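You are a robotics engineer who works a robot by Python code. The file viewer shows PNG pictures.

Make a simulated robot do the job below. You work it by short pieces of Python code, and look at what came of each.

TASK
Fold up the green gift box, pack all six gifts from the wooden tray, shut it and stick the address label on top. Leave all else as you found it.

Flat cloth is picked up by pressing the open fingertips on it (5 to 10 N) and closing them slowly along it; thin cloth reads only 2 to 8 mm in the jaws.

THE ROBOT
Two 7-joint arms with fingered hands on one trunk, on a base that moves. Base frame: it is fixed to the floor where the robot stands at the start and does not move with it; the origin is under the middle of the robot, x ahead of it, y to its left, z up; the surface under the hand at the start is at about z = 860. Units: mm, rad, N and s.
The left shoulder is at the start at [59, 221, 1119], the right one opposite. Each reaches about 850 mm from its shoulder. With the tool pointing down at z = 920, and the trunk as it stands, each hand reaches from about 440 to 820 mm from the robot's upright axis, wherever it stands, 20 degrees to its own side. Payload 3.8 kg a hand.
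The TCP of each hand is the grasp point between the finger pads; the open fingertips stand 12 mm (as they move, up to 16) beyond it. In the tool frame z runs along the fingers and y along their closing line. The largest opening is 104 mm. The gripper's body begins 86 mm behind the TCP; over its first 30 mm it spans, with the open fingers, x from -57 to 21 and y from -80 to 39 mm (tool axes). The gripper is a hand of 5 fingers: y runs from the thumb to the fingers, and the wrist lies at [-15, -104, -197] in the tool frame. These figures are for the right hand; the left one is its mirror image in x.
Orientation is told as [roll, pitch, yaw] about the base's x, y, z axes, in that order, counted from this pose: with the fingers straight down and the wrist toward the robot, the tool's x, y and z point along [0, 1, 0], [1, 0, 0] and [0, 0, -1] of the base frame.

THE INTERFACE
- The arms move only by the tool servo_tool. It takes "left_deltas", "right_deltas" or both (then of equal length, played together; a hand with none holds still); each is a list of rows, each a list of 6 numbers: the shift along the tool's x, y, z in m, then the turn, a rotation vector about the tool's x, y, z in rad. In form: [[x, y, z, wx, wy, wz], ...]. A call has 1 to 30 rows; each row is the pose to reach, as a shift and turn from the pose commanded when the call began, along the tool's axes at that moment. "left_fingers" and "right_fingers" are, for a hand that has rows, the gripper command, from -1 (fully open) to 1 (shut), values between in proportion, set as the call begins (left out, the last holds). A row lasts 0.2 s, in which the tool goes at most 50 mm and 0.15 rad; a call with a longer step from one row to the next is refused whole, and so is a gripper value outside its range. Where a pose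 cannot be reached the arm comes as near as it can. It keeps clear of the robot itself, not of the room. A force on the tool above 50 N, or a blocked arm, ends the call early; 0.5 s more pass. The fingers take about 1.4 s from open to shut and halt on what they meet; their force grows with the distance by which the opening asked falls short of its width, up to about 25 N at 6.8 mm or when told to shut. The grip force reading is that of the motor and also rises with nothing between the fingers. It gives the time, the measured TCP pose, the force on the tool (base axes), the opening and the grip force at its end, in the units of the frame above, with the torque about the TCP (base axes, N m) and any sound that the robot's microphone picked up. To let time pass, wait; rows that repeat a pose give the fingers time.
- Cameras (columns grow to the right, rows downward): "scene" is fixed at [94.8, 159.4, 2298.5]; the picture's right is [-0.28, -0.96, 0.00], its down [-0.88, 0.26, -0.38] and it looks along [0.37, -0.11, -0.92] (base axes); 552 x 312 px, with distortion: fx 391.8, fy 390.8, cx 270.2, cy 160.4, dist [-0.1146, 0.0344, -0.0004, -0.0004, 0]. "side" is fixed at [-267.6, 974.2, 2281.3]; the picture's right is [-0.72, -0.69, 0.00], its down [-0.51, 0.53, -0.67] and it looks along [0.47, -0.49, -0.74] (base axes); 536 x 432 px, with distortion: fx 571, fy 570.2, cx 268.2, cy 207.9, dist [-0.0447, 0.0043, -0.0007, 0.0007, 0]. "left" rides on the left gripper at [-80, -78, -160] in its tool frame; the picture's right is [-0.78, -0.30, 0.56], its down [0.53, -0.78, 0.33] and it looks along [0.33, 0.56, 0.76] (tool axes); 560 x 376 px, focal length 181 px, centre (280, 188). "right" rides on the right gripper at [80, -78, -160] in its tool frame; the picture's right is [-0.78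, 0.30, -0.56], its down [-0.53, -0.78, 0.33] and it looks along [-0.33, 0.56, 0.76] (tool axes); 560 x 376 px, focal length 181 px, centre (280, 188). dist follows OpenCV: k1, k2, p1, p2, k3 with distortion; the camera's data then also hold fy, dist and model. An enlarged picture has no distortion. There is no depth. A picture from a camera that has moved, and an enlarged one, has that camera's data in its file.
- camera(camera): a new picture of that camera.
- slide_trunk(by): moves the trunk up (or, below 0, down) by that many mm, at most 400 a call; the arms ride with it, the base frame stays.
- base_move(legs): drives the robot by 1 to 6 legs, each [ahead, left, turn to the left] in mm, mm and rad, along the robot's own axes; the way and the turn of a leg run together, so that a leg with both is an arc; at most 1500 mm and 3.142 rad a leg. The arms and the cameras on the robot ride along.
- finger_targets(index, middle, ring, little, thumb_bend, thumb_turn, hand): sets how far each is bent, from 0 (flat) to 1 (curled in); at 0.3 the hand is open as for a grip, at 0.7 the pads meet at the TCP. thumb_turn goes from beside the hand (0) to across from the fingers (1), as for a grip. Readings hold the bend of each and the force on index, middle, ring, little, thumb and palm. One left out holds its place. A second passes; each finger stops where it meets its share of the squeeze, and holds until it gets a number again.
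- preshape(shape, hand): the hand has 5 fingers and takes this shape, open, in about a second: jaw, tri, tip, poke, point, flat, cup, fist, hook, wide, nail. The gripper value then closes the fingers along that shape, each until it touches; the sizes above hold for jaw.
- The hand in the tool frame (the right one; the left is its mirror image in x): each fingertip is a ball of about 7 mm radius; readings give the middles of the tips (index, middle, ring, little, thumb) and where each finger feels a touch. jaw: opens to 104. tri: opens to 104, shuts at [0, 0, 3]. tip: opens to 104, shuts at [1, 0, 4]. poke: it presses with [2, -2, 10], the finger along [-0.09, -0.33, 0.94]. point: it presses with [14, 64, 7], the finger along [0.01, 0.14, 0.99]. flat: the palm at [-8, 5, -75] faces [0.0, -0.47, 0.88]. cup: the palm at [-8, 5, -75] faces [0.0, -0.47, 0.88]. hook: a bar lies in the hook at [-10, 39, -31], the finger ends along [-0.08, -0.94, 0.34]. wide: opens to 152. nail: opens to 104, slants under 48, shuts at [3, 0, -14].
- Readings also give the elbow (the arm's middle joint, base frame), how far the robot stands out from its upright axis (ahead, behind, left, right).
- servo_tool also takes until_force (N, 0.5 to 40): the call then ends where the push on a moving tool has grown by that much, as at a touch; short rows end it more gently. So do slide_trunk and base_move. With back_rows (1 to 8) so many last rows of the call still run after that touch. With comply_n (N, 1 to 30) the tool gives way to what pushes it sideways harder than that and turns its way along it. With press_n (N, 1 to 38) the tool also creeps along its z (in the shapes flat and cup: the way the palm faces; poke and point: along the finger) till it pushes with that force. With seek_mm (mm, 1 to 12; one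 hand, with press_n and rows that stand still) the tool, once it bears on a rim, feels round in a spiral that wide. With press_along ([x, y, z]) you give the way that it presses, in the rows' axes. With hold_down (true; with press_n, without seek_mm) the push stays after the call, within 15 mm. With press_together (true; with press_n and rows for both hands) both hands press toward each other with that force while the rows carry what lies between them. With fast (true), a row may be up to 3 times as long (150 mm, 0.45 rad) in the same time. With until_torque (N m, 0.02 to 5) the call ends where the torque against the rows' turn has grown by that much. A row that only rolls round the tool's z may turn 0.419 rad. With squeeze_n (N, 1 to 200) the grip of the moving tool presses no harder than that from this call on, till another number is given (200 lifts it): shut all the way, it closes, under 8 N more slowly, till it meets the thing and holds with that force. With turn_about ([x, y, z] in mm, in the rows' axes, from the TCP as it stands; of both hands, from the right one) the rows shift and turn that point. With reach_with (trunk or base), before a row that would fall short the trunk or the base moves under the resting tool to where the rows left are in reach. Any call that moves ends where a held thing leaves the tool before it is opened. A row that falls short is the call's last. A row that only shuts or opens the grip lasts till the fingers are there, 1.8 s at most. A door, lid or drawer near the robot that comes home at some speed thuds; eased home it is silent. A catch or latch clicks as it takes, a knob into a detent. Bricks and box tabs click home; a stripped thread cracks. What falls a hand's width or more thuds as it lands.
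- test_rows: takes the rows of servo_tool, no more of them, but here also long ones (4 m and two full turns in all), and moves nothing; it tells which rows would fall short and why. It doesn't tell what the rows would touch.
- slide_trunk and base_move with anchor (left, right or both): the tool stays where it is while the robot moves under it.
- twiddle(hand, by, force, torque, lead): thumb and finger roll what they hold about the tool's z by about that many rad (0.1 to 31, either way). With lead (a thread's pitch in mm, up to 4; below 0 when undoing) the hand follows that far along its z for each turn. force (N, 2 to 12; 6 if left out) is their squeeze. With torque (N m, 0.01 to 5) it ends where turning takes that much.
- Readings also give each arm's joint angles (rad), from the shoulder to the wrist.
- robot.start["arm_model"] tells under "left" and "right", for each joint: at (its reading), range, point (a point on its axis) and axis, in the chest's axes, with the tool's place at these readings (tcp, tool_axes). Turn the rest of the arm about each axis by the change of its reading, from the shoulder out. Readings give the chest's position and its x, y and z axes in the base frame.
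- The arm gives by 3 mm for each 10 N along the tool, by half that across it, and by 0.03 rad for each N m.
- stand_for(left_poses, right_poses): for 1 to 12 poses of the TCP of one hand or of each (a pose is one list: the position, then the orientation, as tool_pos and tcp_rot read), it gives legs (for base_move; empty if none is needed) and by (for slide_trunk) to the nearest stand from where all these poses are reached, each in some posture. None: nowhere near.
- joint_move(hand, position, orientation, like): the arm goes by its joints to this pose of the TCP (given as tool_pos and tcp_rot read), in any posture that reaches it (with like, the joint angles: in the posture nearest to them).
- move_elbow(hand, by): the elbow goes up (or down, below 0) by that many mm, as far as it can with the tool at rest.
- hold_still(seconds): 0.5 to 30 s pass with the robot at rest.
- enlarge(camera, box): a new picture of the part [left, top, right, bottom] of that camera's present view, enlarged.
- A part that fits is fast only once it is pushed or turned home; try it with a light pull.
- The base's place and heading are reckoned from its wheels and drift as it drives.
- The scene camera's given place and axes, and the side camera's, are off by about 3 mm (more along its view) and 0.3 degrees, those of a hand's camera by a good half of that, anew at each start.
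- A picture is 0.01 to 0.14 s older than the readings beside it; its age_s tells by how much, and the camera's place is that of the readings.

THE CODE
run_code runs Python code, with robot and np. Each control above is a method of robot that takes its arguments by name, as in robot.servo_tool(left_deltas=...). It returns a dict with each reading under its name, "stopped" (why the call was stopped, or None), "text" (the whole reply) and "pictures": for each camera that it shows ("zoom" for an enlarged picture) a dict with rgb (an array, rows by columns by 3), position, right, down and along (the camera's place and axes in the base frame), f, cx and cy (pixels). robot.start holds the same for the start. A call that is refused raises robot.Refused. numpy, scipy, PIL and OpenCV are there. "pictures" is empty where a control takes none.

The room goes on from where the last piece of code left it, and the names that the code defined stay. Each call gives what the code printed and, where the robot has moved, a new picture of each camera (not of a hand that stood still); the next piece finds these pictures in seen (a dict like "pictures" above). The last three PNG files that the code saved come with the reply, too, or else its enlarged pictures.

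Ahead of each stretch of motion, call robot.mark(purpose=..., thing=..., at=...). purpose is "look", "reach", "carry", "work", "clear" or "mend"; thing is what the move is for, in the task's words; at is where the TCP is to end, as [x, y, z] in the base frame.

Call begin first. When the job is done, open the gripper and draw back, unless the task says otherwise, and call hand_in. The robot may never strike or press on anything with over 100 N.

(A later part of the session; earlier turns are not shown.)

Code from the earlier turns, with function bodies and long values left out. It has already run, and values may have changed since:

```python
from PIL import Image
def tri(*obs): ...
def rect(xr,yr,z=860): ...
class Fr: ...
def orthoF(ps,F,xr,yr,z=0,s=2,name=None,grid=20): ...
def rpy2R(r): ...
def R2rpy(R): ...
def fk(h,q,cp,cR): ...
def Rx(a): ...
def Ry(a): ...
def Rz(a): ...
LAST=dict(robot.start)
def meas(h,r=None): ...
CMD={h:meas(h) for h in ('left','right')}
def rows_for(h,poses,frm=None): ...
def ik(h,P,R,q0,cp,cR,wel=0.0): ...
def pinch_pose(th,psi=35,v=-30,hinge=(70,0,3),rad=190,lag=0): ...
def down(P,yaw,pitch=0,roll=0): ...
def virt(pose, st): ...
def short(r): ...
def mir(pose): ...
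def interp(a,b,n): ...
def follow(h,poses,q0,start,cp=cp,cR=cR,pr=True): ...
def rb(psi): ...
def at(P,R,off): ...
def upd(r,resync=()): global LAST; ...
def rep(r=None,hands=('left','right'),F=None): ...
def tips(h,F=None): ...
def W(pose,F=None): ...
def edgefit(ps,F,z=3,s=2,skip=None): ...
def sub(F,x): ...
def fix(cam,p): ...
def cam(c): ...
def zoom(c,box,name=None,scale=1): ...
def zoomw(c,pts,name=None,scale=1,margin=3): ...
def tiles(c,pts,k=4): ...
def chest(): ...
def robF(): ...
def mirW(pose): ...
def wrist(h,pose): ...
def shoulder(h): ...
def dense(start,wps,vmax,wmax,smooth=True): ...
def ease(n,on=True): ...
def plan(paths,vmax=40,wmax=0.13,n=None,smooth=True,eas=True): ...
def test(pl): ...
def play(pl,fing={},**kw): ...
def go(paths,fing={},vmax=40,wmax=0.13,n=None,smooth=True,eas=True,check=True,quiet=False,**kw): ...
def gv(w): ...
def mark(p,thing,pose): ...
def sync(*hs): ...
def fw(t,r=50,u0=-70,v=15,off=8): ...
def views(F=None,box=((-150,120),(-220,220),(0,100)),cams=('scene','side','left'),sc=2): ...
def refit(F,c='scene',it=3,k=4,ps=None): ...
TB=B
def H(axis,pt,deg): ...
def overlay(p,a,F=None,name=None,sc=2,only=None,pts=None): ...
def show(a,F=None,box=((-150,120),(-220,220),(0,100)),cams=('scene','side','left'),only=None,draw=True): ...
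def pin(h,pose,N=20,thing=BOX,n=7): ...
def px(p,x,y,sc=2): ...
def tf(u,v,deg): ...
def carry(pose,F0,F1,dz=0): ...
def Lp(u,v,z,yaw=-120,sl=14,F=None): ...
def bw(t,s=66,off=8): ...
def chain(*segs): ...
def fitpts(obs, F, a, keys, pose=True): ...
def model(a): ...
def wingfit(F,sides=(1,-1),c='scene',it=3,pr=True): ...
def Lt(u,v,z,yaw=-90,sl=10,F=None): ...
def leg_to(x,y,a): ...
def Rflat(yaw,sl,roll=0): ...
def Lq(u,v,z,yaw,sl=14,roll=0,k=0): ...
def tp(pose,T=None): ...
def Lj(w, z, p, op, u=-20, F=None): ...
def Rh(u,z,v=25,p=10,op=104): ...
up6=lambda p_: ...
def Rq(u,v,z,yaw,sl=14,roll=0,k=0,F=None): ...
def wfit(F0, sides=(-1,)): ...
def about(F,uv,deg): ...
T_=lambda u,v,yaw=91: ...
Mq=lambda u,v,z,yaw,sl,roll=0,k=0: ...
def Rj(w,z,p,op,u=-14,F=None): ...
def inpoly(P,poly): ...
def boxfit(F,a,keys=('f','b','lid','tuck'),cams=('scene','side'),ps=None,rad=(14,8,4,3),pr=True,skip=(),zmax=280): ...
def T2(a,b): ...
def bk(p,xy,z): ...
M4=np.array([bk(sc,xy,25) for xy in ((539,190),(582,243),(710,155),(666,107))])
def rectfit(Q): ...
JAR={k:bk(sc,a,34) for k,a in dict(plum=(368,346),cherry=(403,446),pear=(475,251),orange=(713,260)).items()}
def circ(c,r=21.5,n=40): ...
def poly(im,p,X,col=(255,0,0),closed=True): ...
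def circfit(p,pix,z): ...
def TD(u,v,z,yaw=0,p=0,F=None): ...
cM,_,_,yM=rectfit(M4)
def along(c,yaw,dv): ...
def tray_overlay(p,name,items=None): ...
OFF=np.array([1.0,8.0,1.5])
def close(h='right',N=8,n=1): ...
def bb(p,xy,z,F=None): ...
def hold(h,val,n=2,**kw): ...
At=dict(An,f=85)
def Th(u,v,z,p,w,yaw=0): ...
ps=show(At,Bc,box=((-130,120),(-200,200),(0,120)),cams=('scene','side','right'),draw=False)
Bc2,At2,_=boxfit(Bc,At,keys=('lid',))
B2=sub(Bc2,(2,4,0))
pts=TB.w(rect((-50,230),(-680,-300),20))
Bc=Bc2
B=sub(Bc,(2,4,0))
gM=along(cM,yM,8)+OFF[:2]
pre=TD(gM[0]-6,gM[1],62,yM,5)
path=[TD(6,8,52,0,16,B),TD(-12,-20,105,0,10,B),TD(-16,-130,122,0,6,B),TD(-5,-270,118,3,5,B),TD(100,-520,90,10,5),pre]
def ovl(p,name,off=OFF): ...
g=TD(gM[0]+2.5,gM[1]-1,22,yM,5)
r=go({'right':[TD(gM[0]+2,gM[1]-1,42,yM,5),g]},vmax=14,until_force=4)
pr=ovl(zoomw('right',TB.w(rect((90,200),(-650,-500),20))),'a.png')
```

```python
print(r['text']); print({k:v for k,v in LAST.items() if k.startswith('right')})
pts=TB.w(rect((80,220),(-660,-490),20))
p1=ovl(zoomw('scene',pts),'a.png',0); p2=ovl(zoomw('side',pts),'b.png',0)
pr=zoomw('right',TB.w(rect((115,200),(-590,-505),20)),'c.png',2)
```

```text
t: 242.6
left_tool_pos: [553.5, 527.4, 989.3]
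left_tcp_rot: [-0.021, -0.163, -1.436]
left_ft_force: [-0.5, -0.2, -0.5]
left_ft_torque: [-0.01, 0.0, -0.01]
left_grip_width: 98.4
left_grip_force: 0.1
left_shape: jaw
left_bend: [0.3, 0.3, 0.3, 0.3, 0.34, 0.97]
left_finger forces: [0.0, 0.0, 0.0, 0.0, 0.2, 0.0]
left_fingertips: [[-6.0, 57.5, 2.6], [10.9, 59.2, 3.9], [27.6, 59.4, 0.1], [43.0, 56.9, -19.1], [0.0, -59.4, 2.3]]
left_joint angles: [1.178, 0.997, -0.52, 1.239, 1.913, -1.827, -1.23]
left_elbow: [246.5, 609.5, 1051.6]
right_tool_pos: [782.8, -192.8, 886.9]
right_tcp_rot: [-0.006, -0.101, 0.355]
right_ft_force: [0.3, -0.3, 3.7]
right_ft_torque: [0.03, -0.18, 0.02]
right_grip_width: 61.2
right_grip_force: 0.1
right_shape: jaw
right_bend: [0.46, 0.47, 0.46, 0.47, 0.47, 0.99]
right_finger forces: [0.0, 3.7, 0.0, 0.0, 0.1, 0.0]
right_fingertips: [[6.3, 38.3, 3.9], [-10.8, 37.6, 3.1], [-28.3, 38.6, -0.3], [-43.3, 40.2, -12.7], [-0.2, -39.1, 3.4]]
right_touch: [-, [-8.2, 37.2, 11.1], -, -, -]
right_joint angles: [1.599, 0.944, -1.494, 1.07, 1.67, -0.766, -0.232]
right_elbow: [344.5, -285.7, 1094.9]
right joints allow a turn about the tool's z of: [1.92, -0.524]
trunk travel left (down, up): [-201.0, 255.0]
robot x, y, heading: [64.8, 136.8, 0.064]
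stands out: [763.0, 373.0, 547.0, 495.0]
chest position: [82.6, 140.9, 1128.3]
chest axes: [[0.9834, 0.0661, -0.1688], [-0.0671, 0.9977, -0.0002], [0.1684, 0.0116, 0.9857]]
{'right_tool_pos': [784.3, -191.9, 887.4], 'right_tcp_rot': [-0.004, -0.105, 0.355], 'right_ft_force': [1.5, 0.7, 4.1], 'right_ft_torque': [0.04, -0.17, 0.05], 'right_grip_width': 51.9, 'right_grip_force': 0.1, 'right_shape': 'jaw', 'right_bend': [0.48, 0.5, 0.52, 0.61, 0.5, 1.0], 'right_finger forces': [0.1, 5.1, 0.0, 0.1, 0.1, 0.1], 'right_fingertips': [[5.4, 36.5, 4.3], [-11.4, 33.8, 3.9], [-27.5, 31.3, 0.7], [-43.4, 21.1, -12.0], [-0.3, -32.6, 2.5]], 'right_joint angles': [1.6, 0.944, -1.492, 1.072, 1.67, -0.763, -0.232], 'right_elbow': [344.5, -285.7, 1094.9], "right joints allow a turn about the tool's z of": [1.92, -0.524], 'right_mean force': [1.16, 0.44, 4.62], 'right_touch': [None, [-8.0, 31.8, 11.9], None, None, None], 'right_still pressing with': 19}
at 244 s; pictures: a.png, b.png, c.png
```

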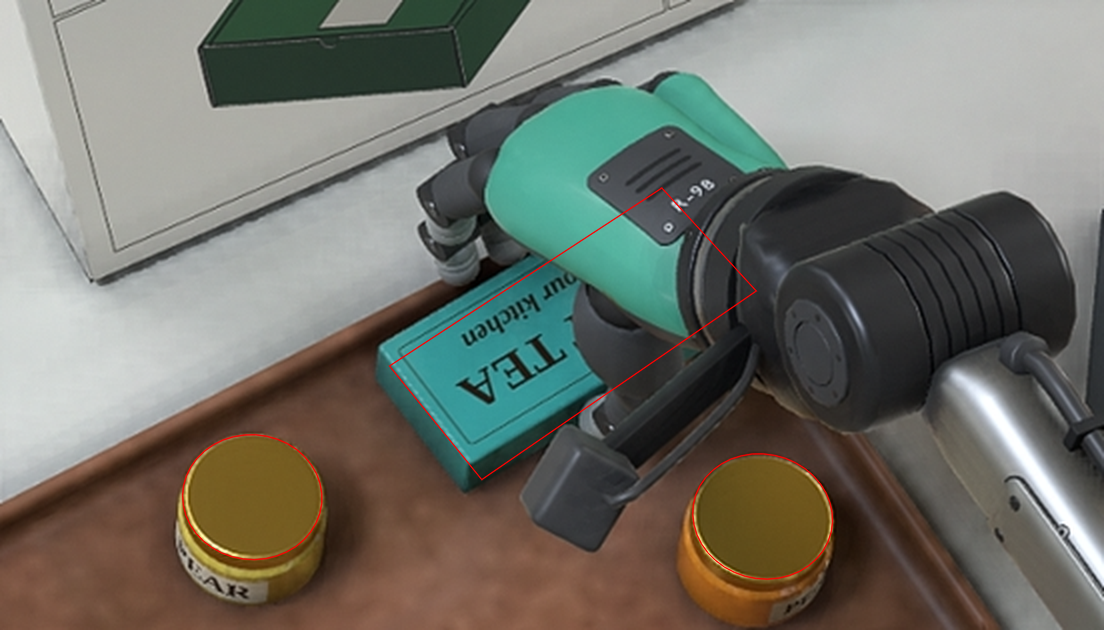

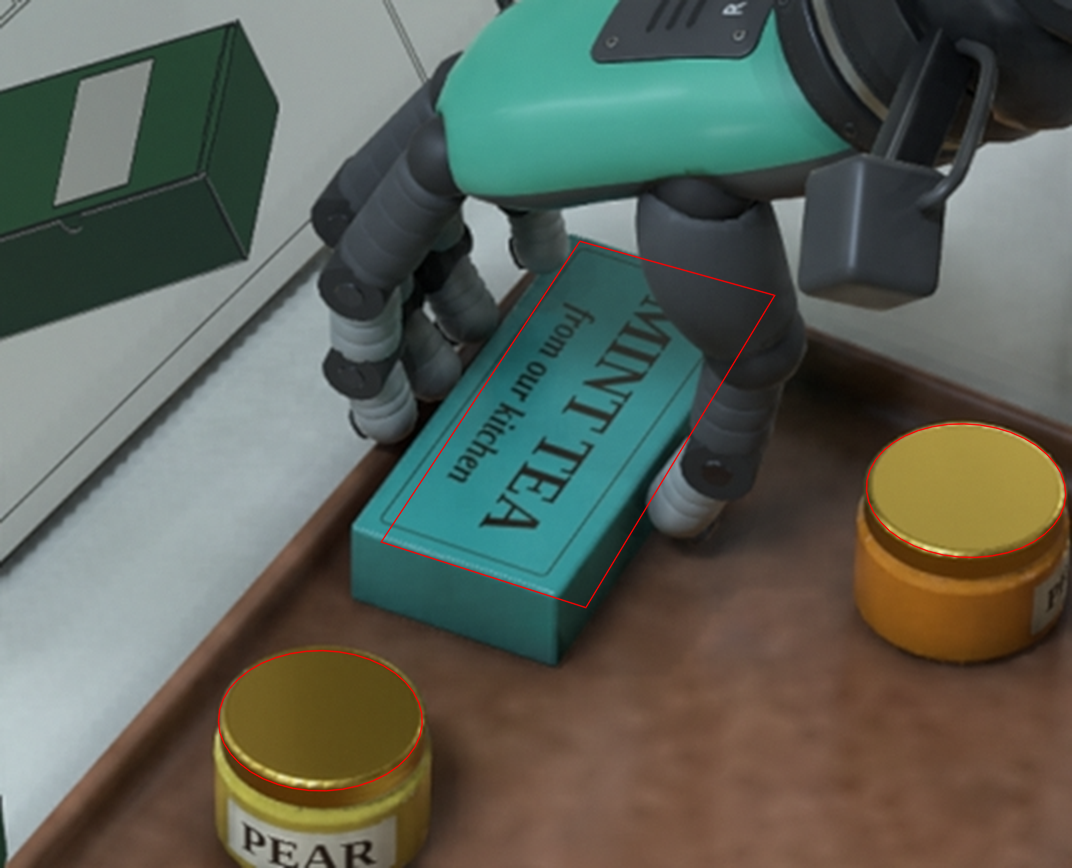

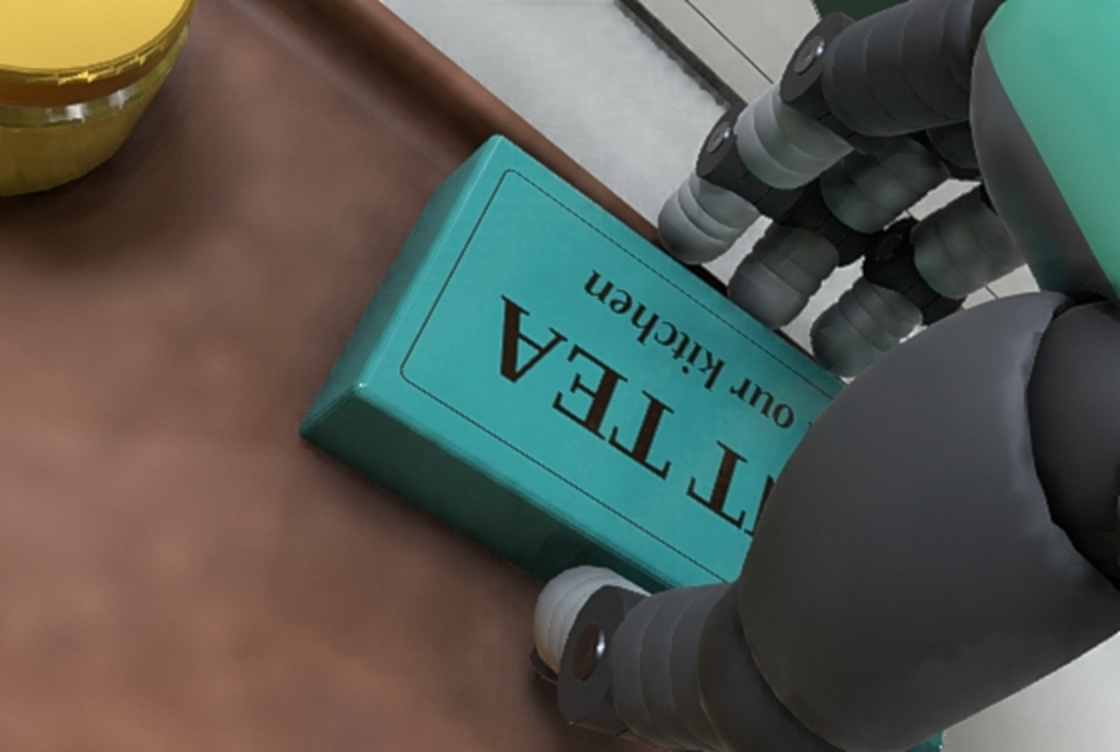

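```python
X,res=tri(px(p1,458,264),px(p2,384,412)); print('index tip fixed',TB.l(X).round(1),res, tips('right',TB)[0].round(1))
X,res=tri(px(p1,470,461),px(p2,556,591)); print('FL corner',TB.l(X).round(1),res)
X,res=tri(px(p1,378,346),px(p2,353,526)); print('BL corner',TB.l(X).round(1),res)
X,res=tri(px(p1,468,491),px(p2,556,662)); print('FL bottom',TB.l(X).round(1),res)
for z in (24,26,28,30):
    a,b=bk(pr,(497,134),z),bk(pr,(358,385),z); c=bk(pr,(301,432),z-20); e=bk(pr,(845,385),z)
    print(z,a.round(1),b.round(1),c.round(1),np.linalg.norm(a-b).round(1),e.round(1),np.degrees(np.arctan2(e[0]-a[0],a[1]-e[1])).round(1))
print(TB.l(CMD['right'][0]),TB.l(meas('right')[0]))
```

```text
index tip fixed [ 178.4 -554.1   23.7] [0.2 0.2] [ 181.2 -546.8   26.9]
FL corner [ 112.7 -526.2   26.9] [0.3 0.3]
BL corner [ 160.7 -517.6   26.4] [0.1 0.1]
FL bottom [ 112.8 -527.3    5.1] [0.4 0.4]
24 [ 168.  -509.8   24. ] [ 119.  -518.2   24. ] [ 118.1 -518.4    4. ] 49.7 [ 180.9 -585.5   24. ] 9.6
26 [ 166.3 -509.7   26. ] [ 117.9 -518.    26. ] [ 117.2 -518.2    6. ] 49.1 [ 179.  -584.4   26. ] 9.6
28 [ 164.6 -509.6   28. ] [ 116.8 -517.8   28. ] [ 116.2 -518.     8. ] 48.5 [ 177.1 -583.3   28. ] 9.6
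30 [ 162.9 -509.5   30. ] [ 115.8 -517.6   30. ] [ 115.3 -517.8   10. ] 47.8 [ 175.3 -582.2   30. ] 9.6
[ 143.19575691 -561.7836354    22.        ] [ 146.45405807 -559.96226223   27.4       ]
at 244 s; pictures: none, as the robot has not moved
```

```python
path=[TD(145,-560.5,27,12,5),TD(138,-562,27,11,4.5),TD(129,-563.5,26,10,3.5),TD(127.5,-564,20.5,10,2)]
mark('mend','mint tea carton',path[-1])
r=go({'right':path},{'right':gv(57)},vmax=6,until_force=6)
print(tips('right',TB).round(1).tolist(),LAST['right_touch'])
pr=zoomw('right',TB.w(rect((90,200),(-620,-500),20)),'c.png',2)
p2=ovl(zoomw('side',pts),'b.png',0)
```

```text
t=245.6 stopped=None | right joints allow a turn about the tool's z of: [1.92, -0.698]
  right box [ 126.9 -450.9   21.5] err [-0.6  0.5  1. ] 0.1 F [0.1 0.6 0.4] w 57.5 ff [0.1, 0.0, 0.0, 0.0, 0.0, 0.0] q [ 1.62  0.98 -1.52  1.14  1.6  -0.82 -0.12]
[[162.0, -551.7, 18.5], [164.8, -567.8, 18.0], [167.1, -584.7, 21.5], [171.6, -598.3, 35.1], [90.9, -569.8, 16.9]] [None, [-8.0, 31.8, 11.9], None, None, None]
at 246 s; pictures: scene, right, side, c.png, b.png
```

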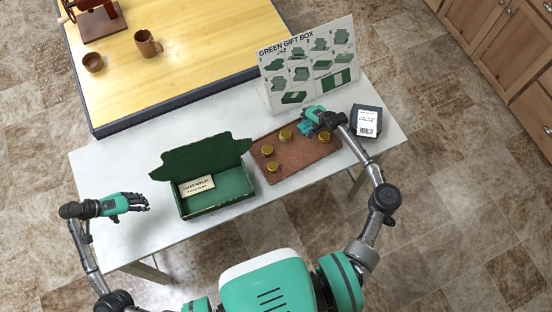

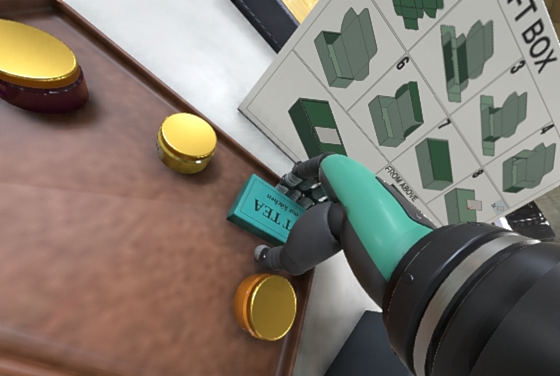

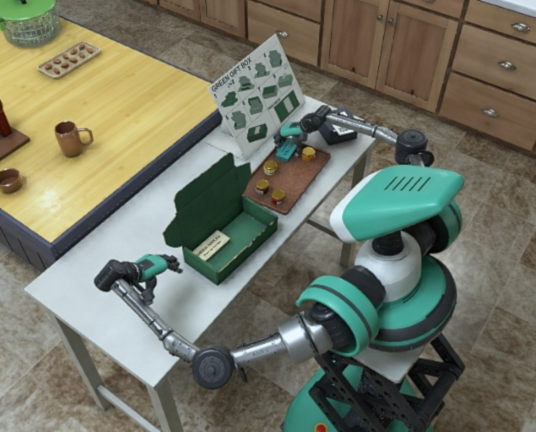

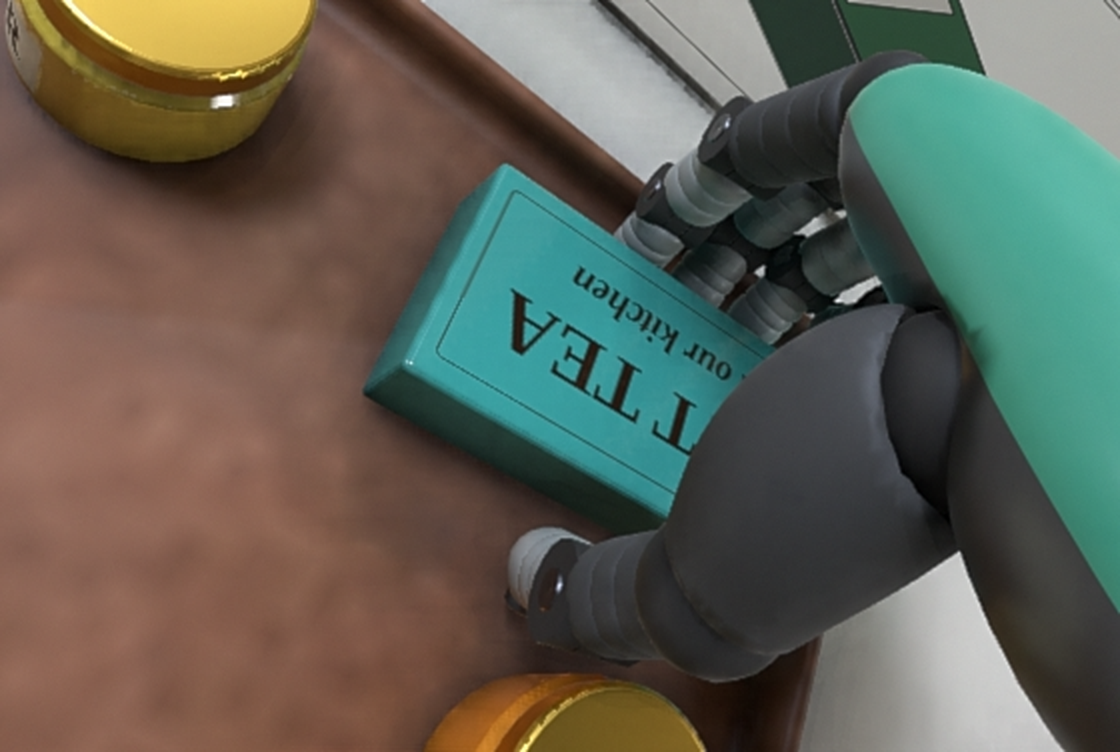

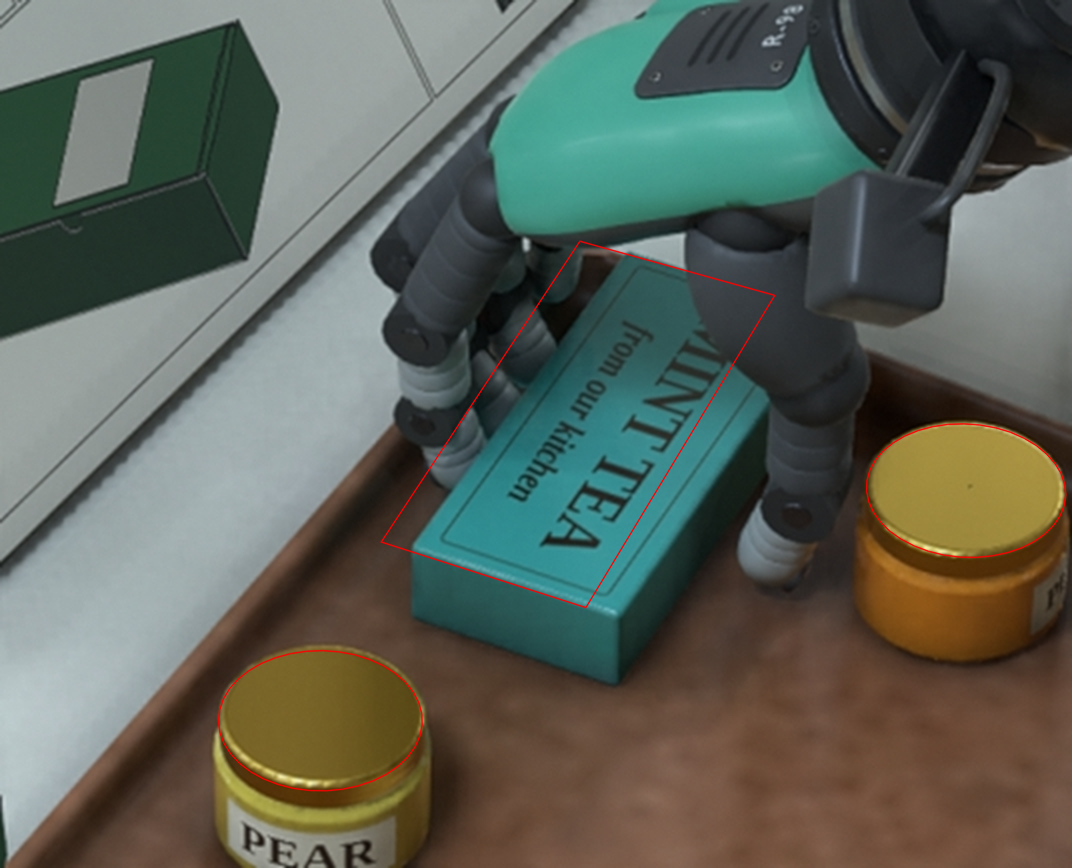

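```python
mark('reach','mint tea carton',CMD['right'])
close('right',8); print(tips('right',TB).round(1).tolist())
pr=zoomw('right',TB.w(rect((90,200),(-620,-500),20)),'c.png',2)
p2=zoomw('side',pts,'b.png',2)
```

```text
w 44.8 gf 8.2 [4.5, 1.7, 1.5, 0.2, 7.8, 0.0] F [0.8, 0.2, 0.3] None
[[155.1, -552.7, 18.0], [158.3, -569.6, 18.8], [159.1, -586.0, 22.2], [159.9, -601.9, 33.9], [95.4, -567.9, 16.6]]
at 247 s; pictures: scene, right, side, c.png, b.png
```

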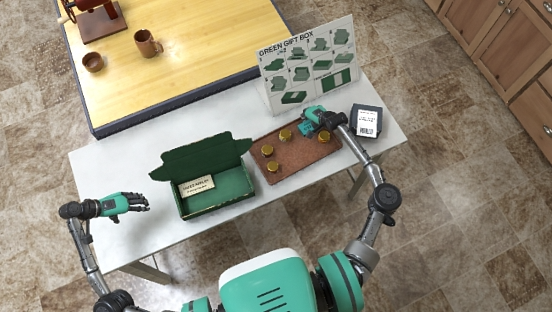

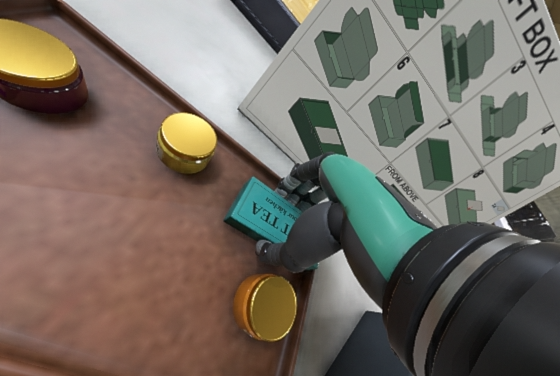

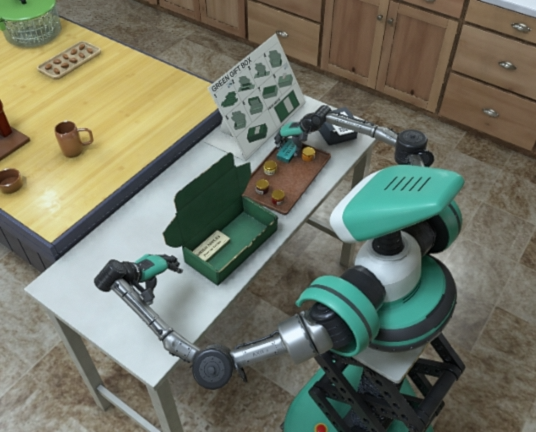

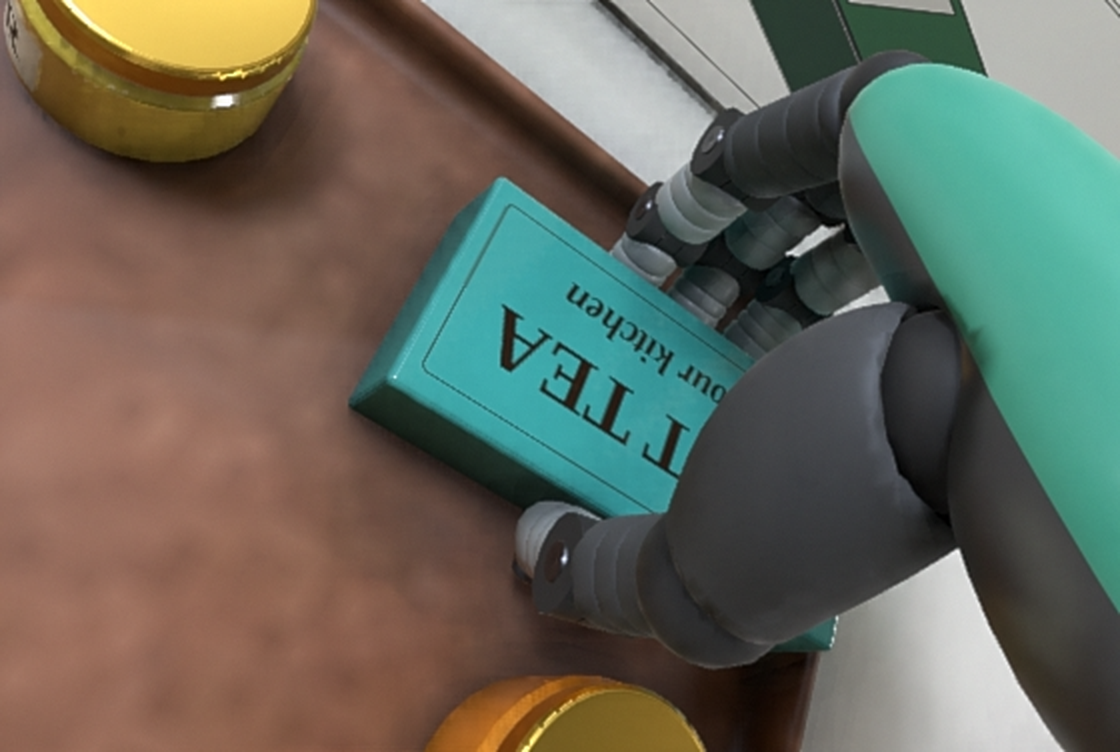

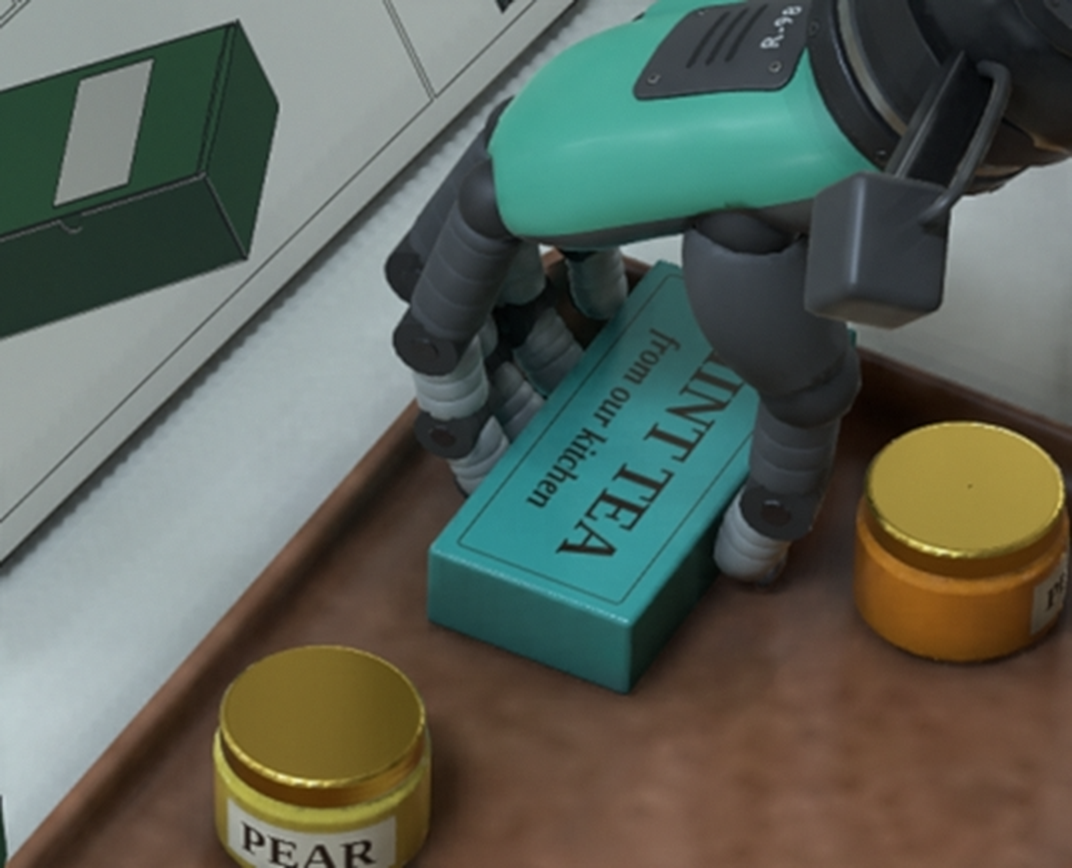

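```python
Q=np.array([bk(pr,xy,29.5) for xy in [(502,177),(391,378),(838,640),(752,356)]]); print(Q.round(1))
ym=np.degrees(np.arctan2(Q[2,0]-Q[1,0],Q[1,1]-Q[2,1])); ym2=np.degrees(np.arctan2(Q[3,0]-Q[0,0],Q[0,1]-Q[3,1])); print(ym,ym2,np.linalg.norm(Q[2]-Q[1]))
S=np.array([bk(p2,xy,26.6) for xy in [(429,549),(629,622),(661,260)]]); print(S.round(1), np.degrees(np.arctan2(S[2,0]-S[0,0],S[0,1]-S[2,1])),np.linalg.norm(S[2]-S[0]))
P,R=meas('right'); print(TB.l(P).round(1))
```

```text
[[ 145.8 -513.4   29.5]
 [  98.1 -520.1   29.5]
 [ 115.  -627.5   29.5]
 [ 155.7 -581.8   29.5]]
8.951568712428973 8.245931564001467 108.69041422409447
[[ 143.  -521.2   26.6]
 [  94.9 -527.7   26.6]
 [ 156.6 -629.1   26.6]] 7.220458220068261 108.73988342416537
[ 127.3 -563.5   21. ]
at 247 s; pictures: none, as the robot has not moved
```

```python
pre=TD(2,-60,52,1.7,2,B)
path=[TD(125,-562,50,10,2),TD(100,-520,88,9,2),TD(5,-330,116,2,2),TD(-14,-130,118,1.7,2,B),TD(-6,-64,100,1.7,2,B),pre]
mark('carry','mint tea carton',TD(4,-60,16,1.7,2,B))
r=go({'right':path},vmax=36)
pr=zoomw('right',B.w(rect((-75,75),(-140,40),20)),'c.png',2)
ps=show(At,Bc,box=((-110,110),(-170,170),(0,100)),cams=('scene','side'),draw=False)
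```

```text
t=250.8 stopped=None | right joints allow a turn about the tool's z of: [2.269, -2.793]
  right box [  0.7 -58.2  49.9] err [-1.3  1.8 -2.1] 0.4 F [ 0.   0.1 -0.7] w 42.7 ff [4.2, 1.7, 1.4, 0.2, 7.4, 0.0] q [ 1.78  0.46 -1.66  1.81  0.91 -1.34  1.4 ]
at 251 s; pictures: scene, right, side, c.png, a.png, b.png
```

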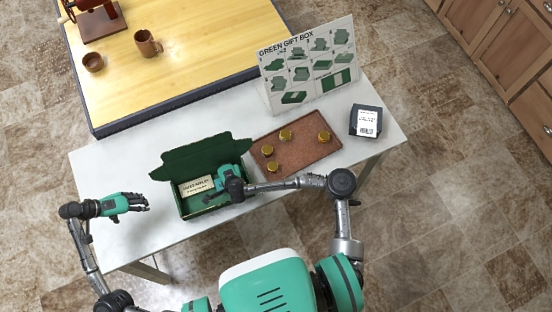

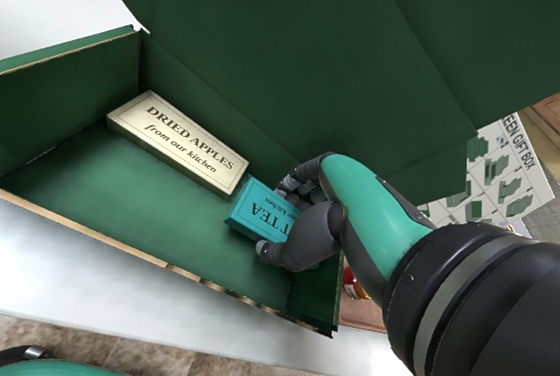

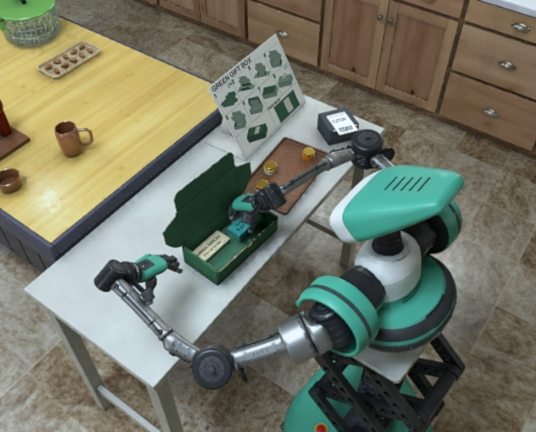

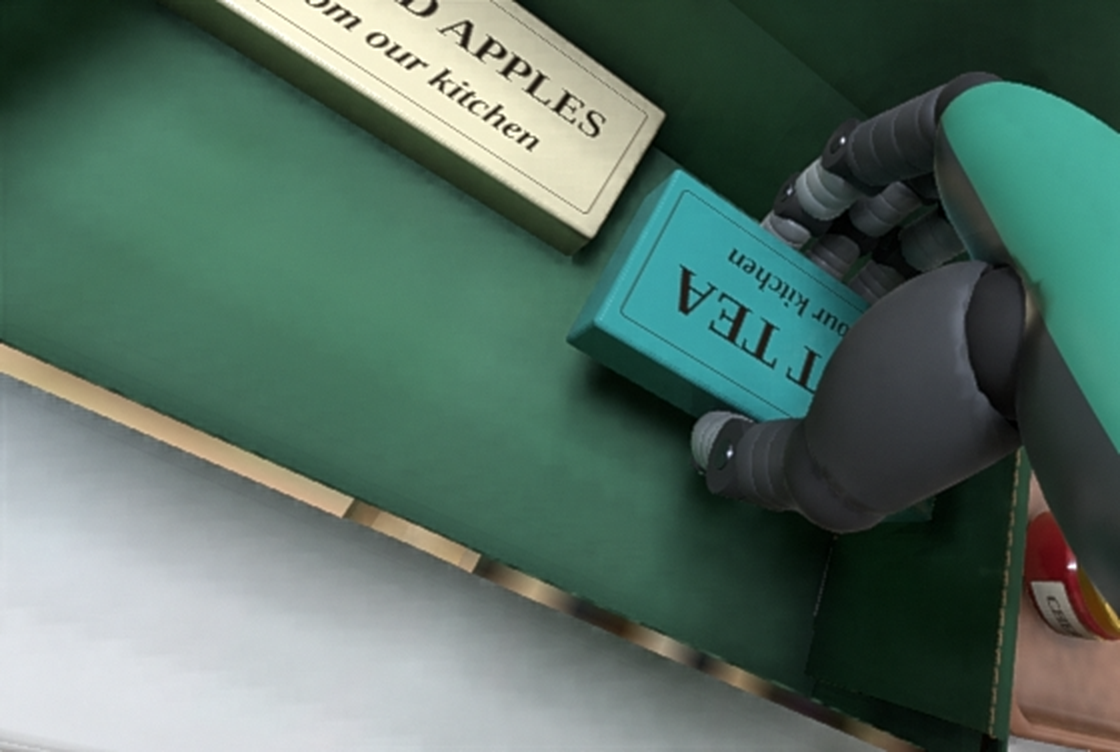

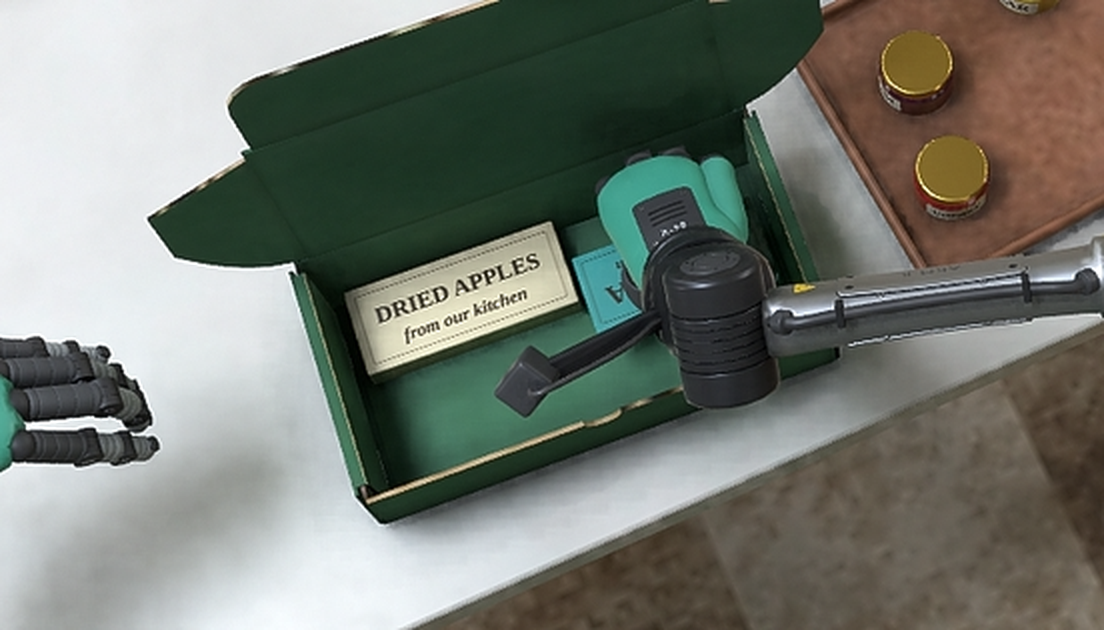

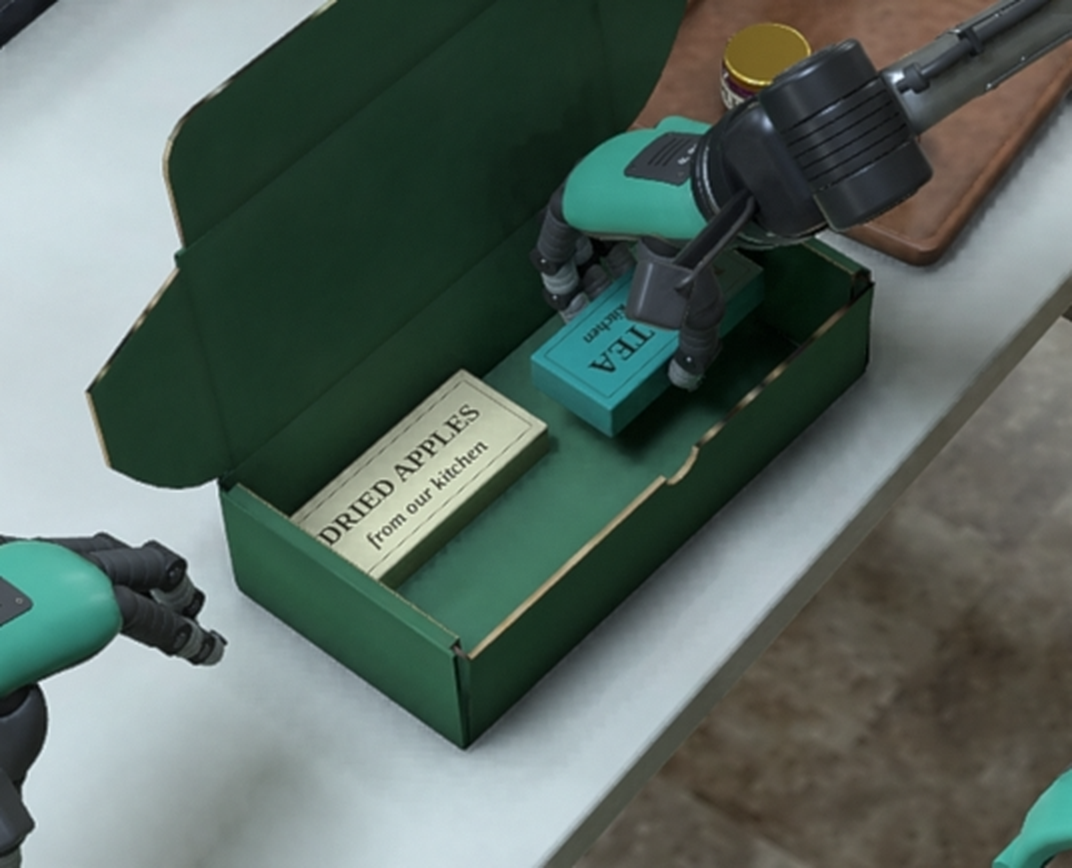

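```python
for nm,a,b in [('apple BR',(553,221),(465,369)),('apple FR',(581,299),(548,428)),('mint BL',(571,257),(531,356)),('mint FL',(596,331),(610,408))]:
    X,res=tri(px(ps['scene'],*a),px(ps['side'],*b)); print(nm,Bc.l(X).round(1),res)
print([bb(pr,xy,23.5) for xy in [(665,115),(591,239)]],[bb(pr,xy,58.3) for xy in [(678,169),(592,322),(937,502)]])
```

```text
apple BR [67.6 -9.6 22.2] [0.2 0.2]
apple FR [ 15.8 -10.1  18. ] [0.1 0.1]
mint BL [ 27.1 -13.4  58.6] [0.6 0.6]
mint FL [-21.5 -13.1  58.7] [0.6 0.6]
[array([64.9, -5.7, 23.5]), array([11.1, -6.1, 23.5])] [array([ 24.2, -11.3,  58.3]), array([-24.5, -11.1,  58.3]), array([ -17.6, -121. ,   58.3])]
at 251 s; pictures: none, as the robot has not moved
```

```python
print(bb(pr,(868,308),58.3))
r=go({'right':[TD(5,-61,30,1.2,2,B),TD(5.5,-61,15.5,1.2,2,B)]},vmax=12,until_force=3)
print(r['text'][-0:][:0], LAST.get('right_ft_force'))
mark('clear','mint tea carton',CMD['right'])
r=hold('right',gv(53),2); rep(r,('right',)); print(tips('right').round(1).tolist())
pr=zoomw('right',B.w(rect((-75,75),(-140,40),20)),'c.png',2)
```

```text
[ 23.3 -81.3  58.3]
t=252.6 stopped=None | right joints allow a turn about the tool's z of: [2.094, -2.618]
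  right box [  5.8 -59.4  16.3] err [0.3 1.6 0.8] 0.3 F [-0.7 -0.1  1.9] w 43.8 ff [4.9, 1.9, 1.3, 0.4, 9.5, 0.0] q [ 1.74  0.45 -1.71  1.78  0.85 -1.3   1.44]
 [-0.7, -0.2, 1.9]
t=253.8 stopped=None | right joints allow a turn about the tool's z of: [2.094, -2.618]
  right box [  6.1 -59.2  15.9] err [0.6 1.8 0.4] 0.4 F [-0.2  0.1  2.4] w 52.9 ff [0.0, 0.0, 0.0, 0.1, 2.5, 0.0] q [ 1.73  0.45 -1.71  1.78  0.85 -1.29  1.44]
[[38.8, -53.8, 13.3], [40.0, -69.8, 12.8], [39.8, -86.5, 17.3], [36.4, -101.7, 29.7], [-29.8, -60.0, 11.5]]
at 254 s; pictures: scene, right, side, c.png
```

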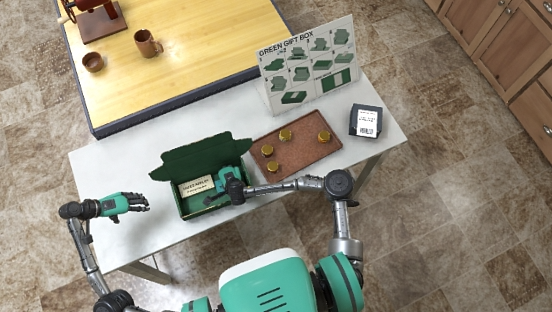

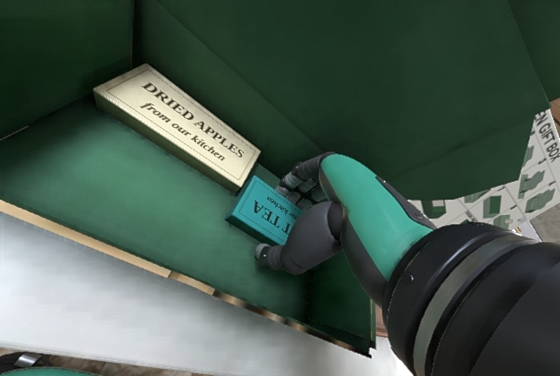

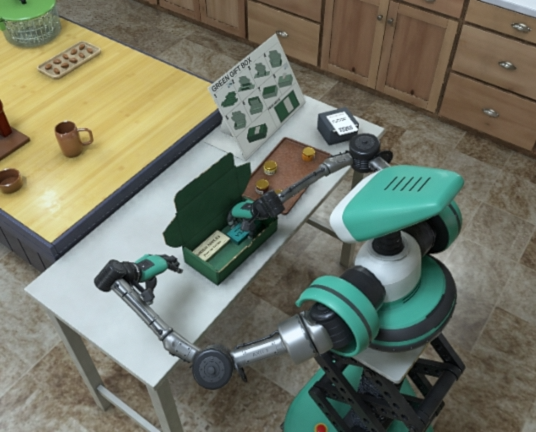

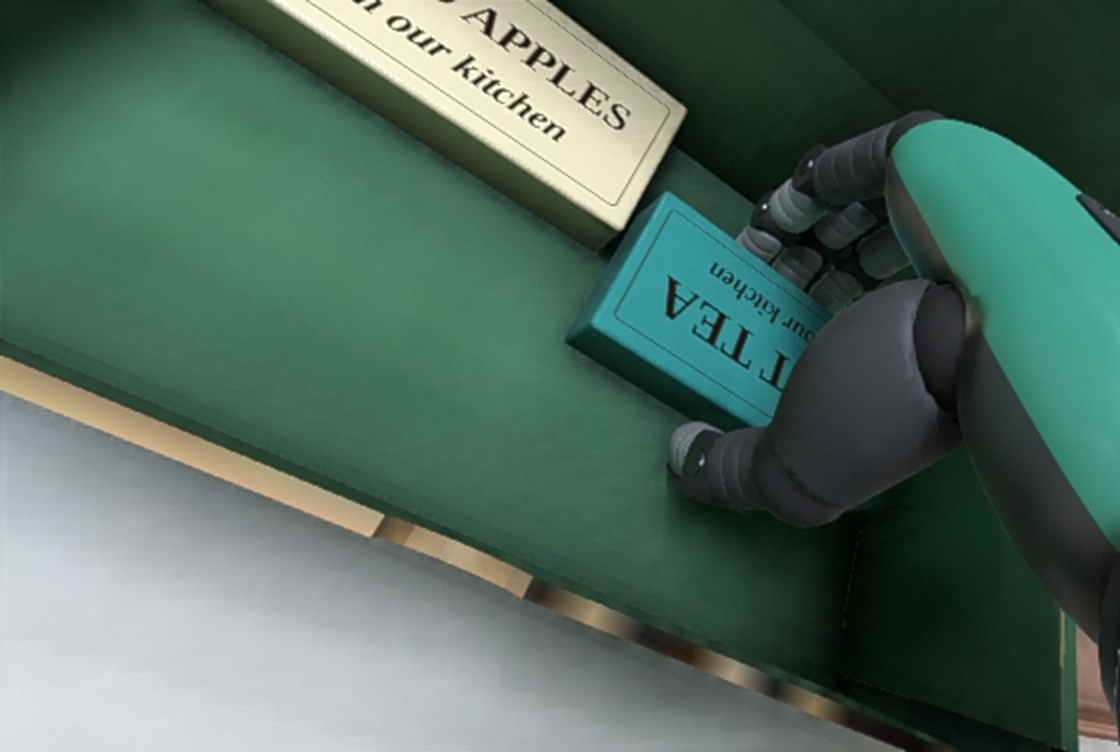

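```python
p1_=[Th(-29,-62,16,7,53),Th(-28,-66,18,22,53)]
p2_=[Th(-15,-68.5,19.5,22,33),Th(9,-68.5,19.5,22,33)]
mark('work','mint tea carton',p2_[-1])
r=go({'right':p1_},vmax=15,wmax=0.1); print(tips('right').round(1).tolist())
r=go({'right':p2_},{'right':gv(33)},vmax=9,until_force=4); print(tips('right').round(1).tolist())
pr=zoomw('right',B.w(rect((-75,75),(-140,40),20)),'c.png',2)
ps=show(At,Bc,box=((-110,110),(-170,170),(0,100)),cams=('scene','side'),draw=False)
```

```text
t=255.2 stopped=None | right joints allow a turn about the tool's z of: [1.571, -1.222]
  right box [  1.  -64.8  33.2] err [-1.3  1.2 -0.8] 0.3 F [ 0.5  0.4 -0.4] w 53.2 ff [0.1, 0.0, 0.1, 0.1, 0.1, 0.0] q [ 1.74  0.5  -1.82  2.    0.41 -1.4   1.73]
[[32.8, -57.8, 42.1], [34.3, -75.0, 42.6], [32.4, -92.7, 45.9], [30.4, -107.7, 57.9], [-30.5, -64.4, 17.1]]
t=256.8 stopped=None | right joints allow a turn about the tool's z of: [1.745, -1.047]
  right box [ 30.3 -68.1  32.2] err [0.3 0.4 0.5] 0.3 F [-0.  -0.5 -0.4] w 34.4 ff [0.0, 0.1, 0.0, 0.0, 0.3, 0.0] q [ 1.73  0.49 -1.8   1.91  0.42 -1.32  1.68]
[[53.6, -62.5, 36.4], [52.8, -78.6, 37.0], [53.4, -95.9, 41.5], [49.5, -110.8, 53.4], [8.2, -67.7, 19.6]]
at 257 s; pictures: scene, right, side, c.png, a.png, b.png
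```

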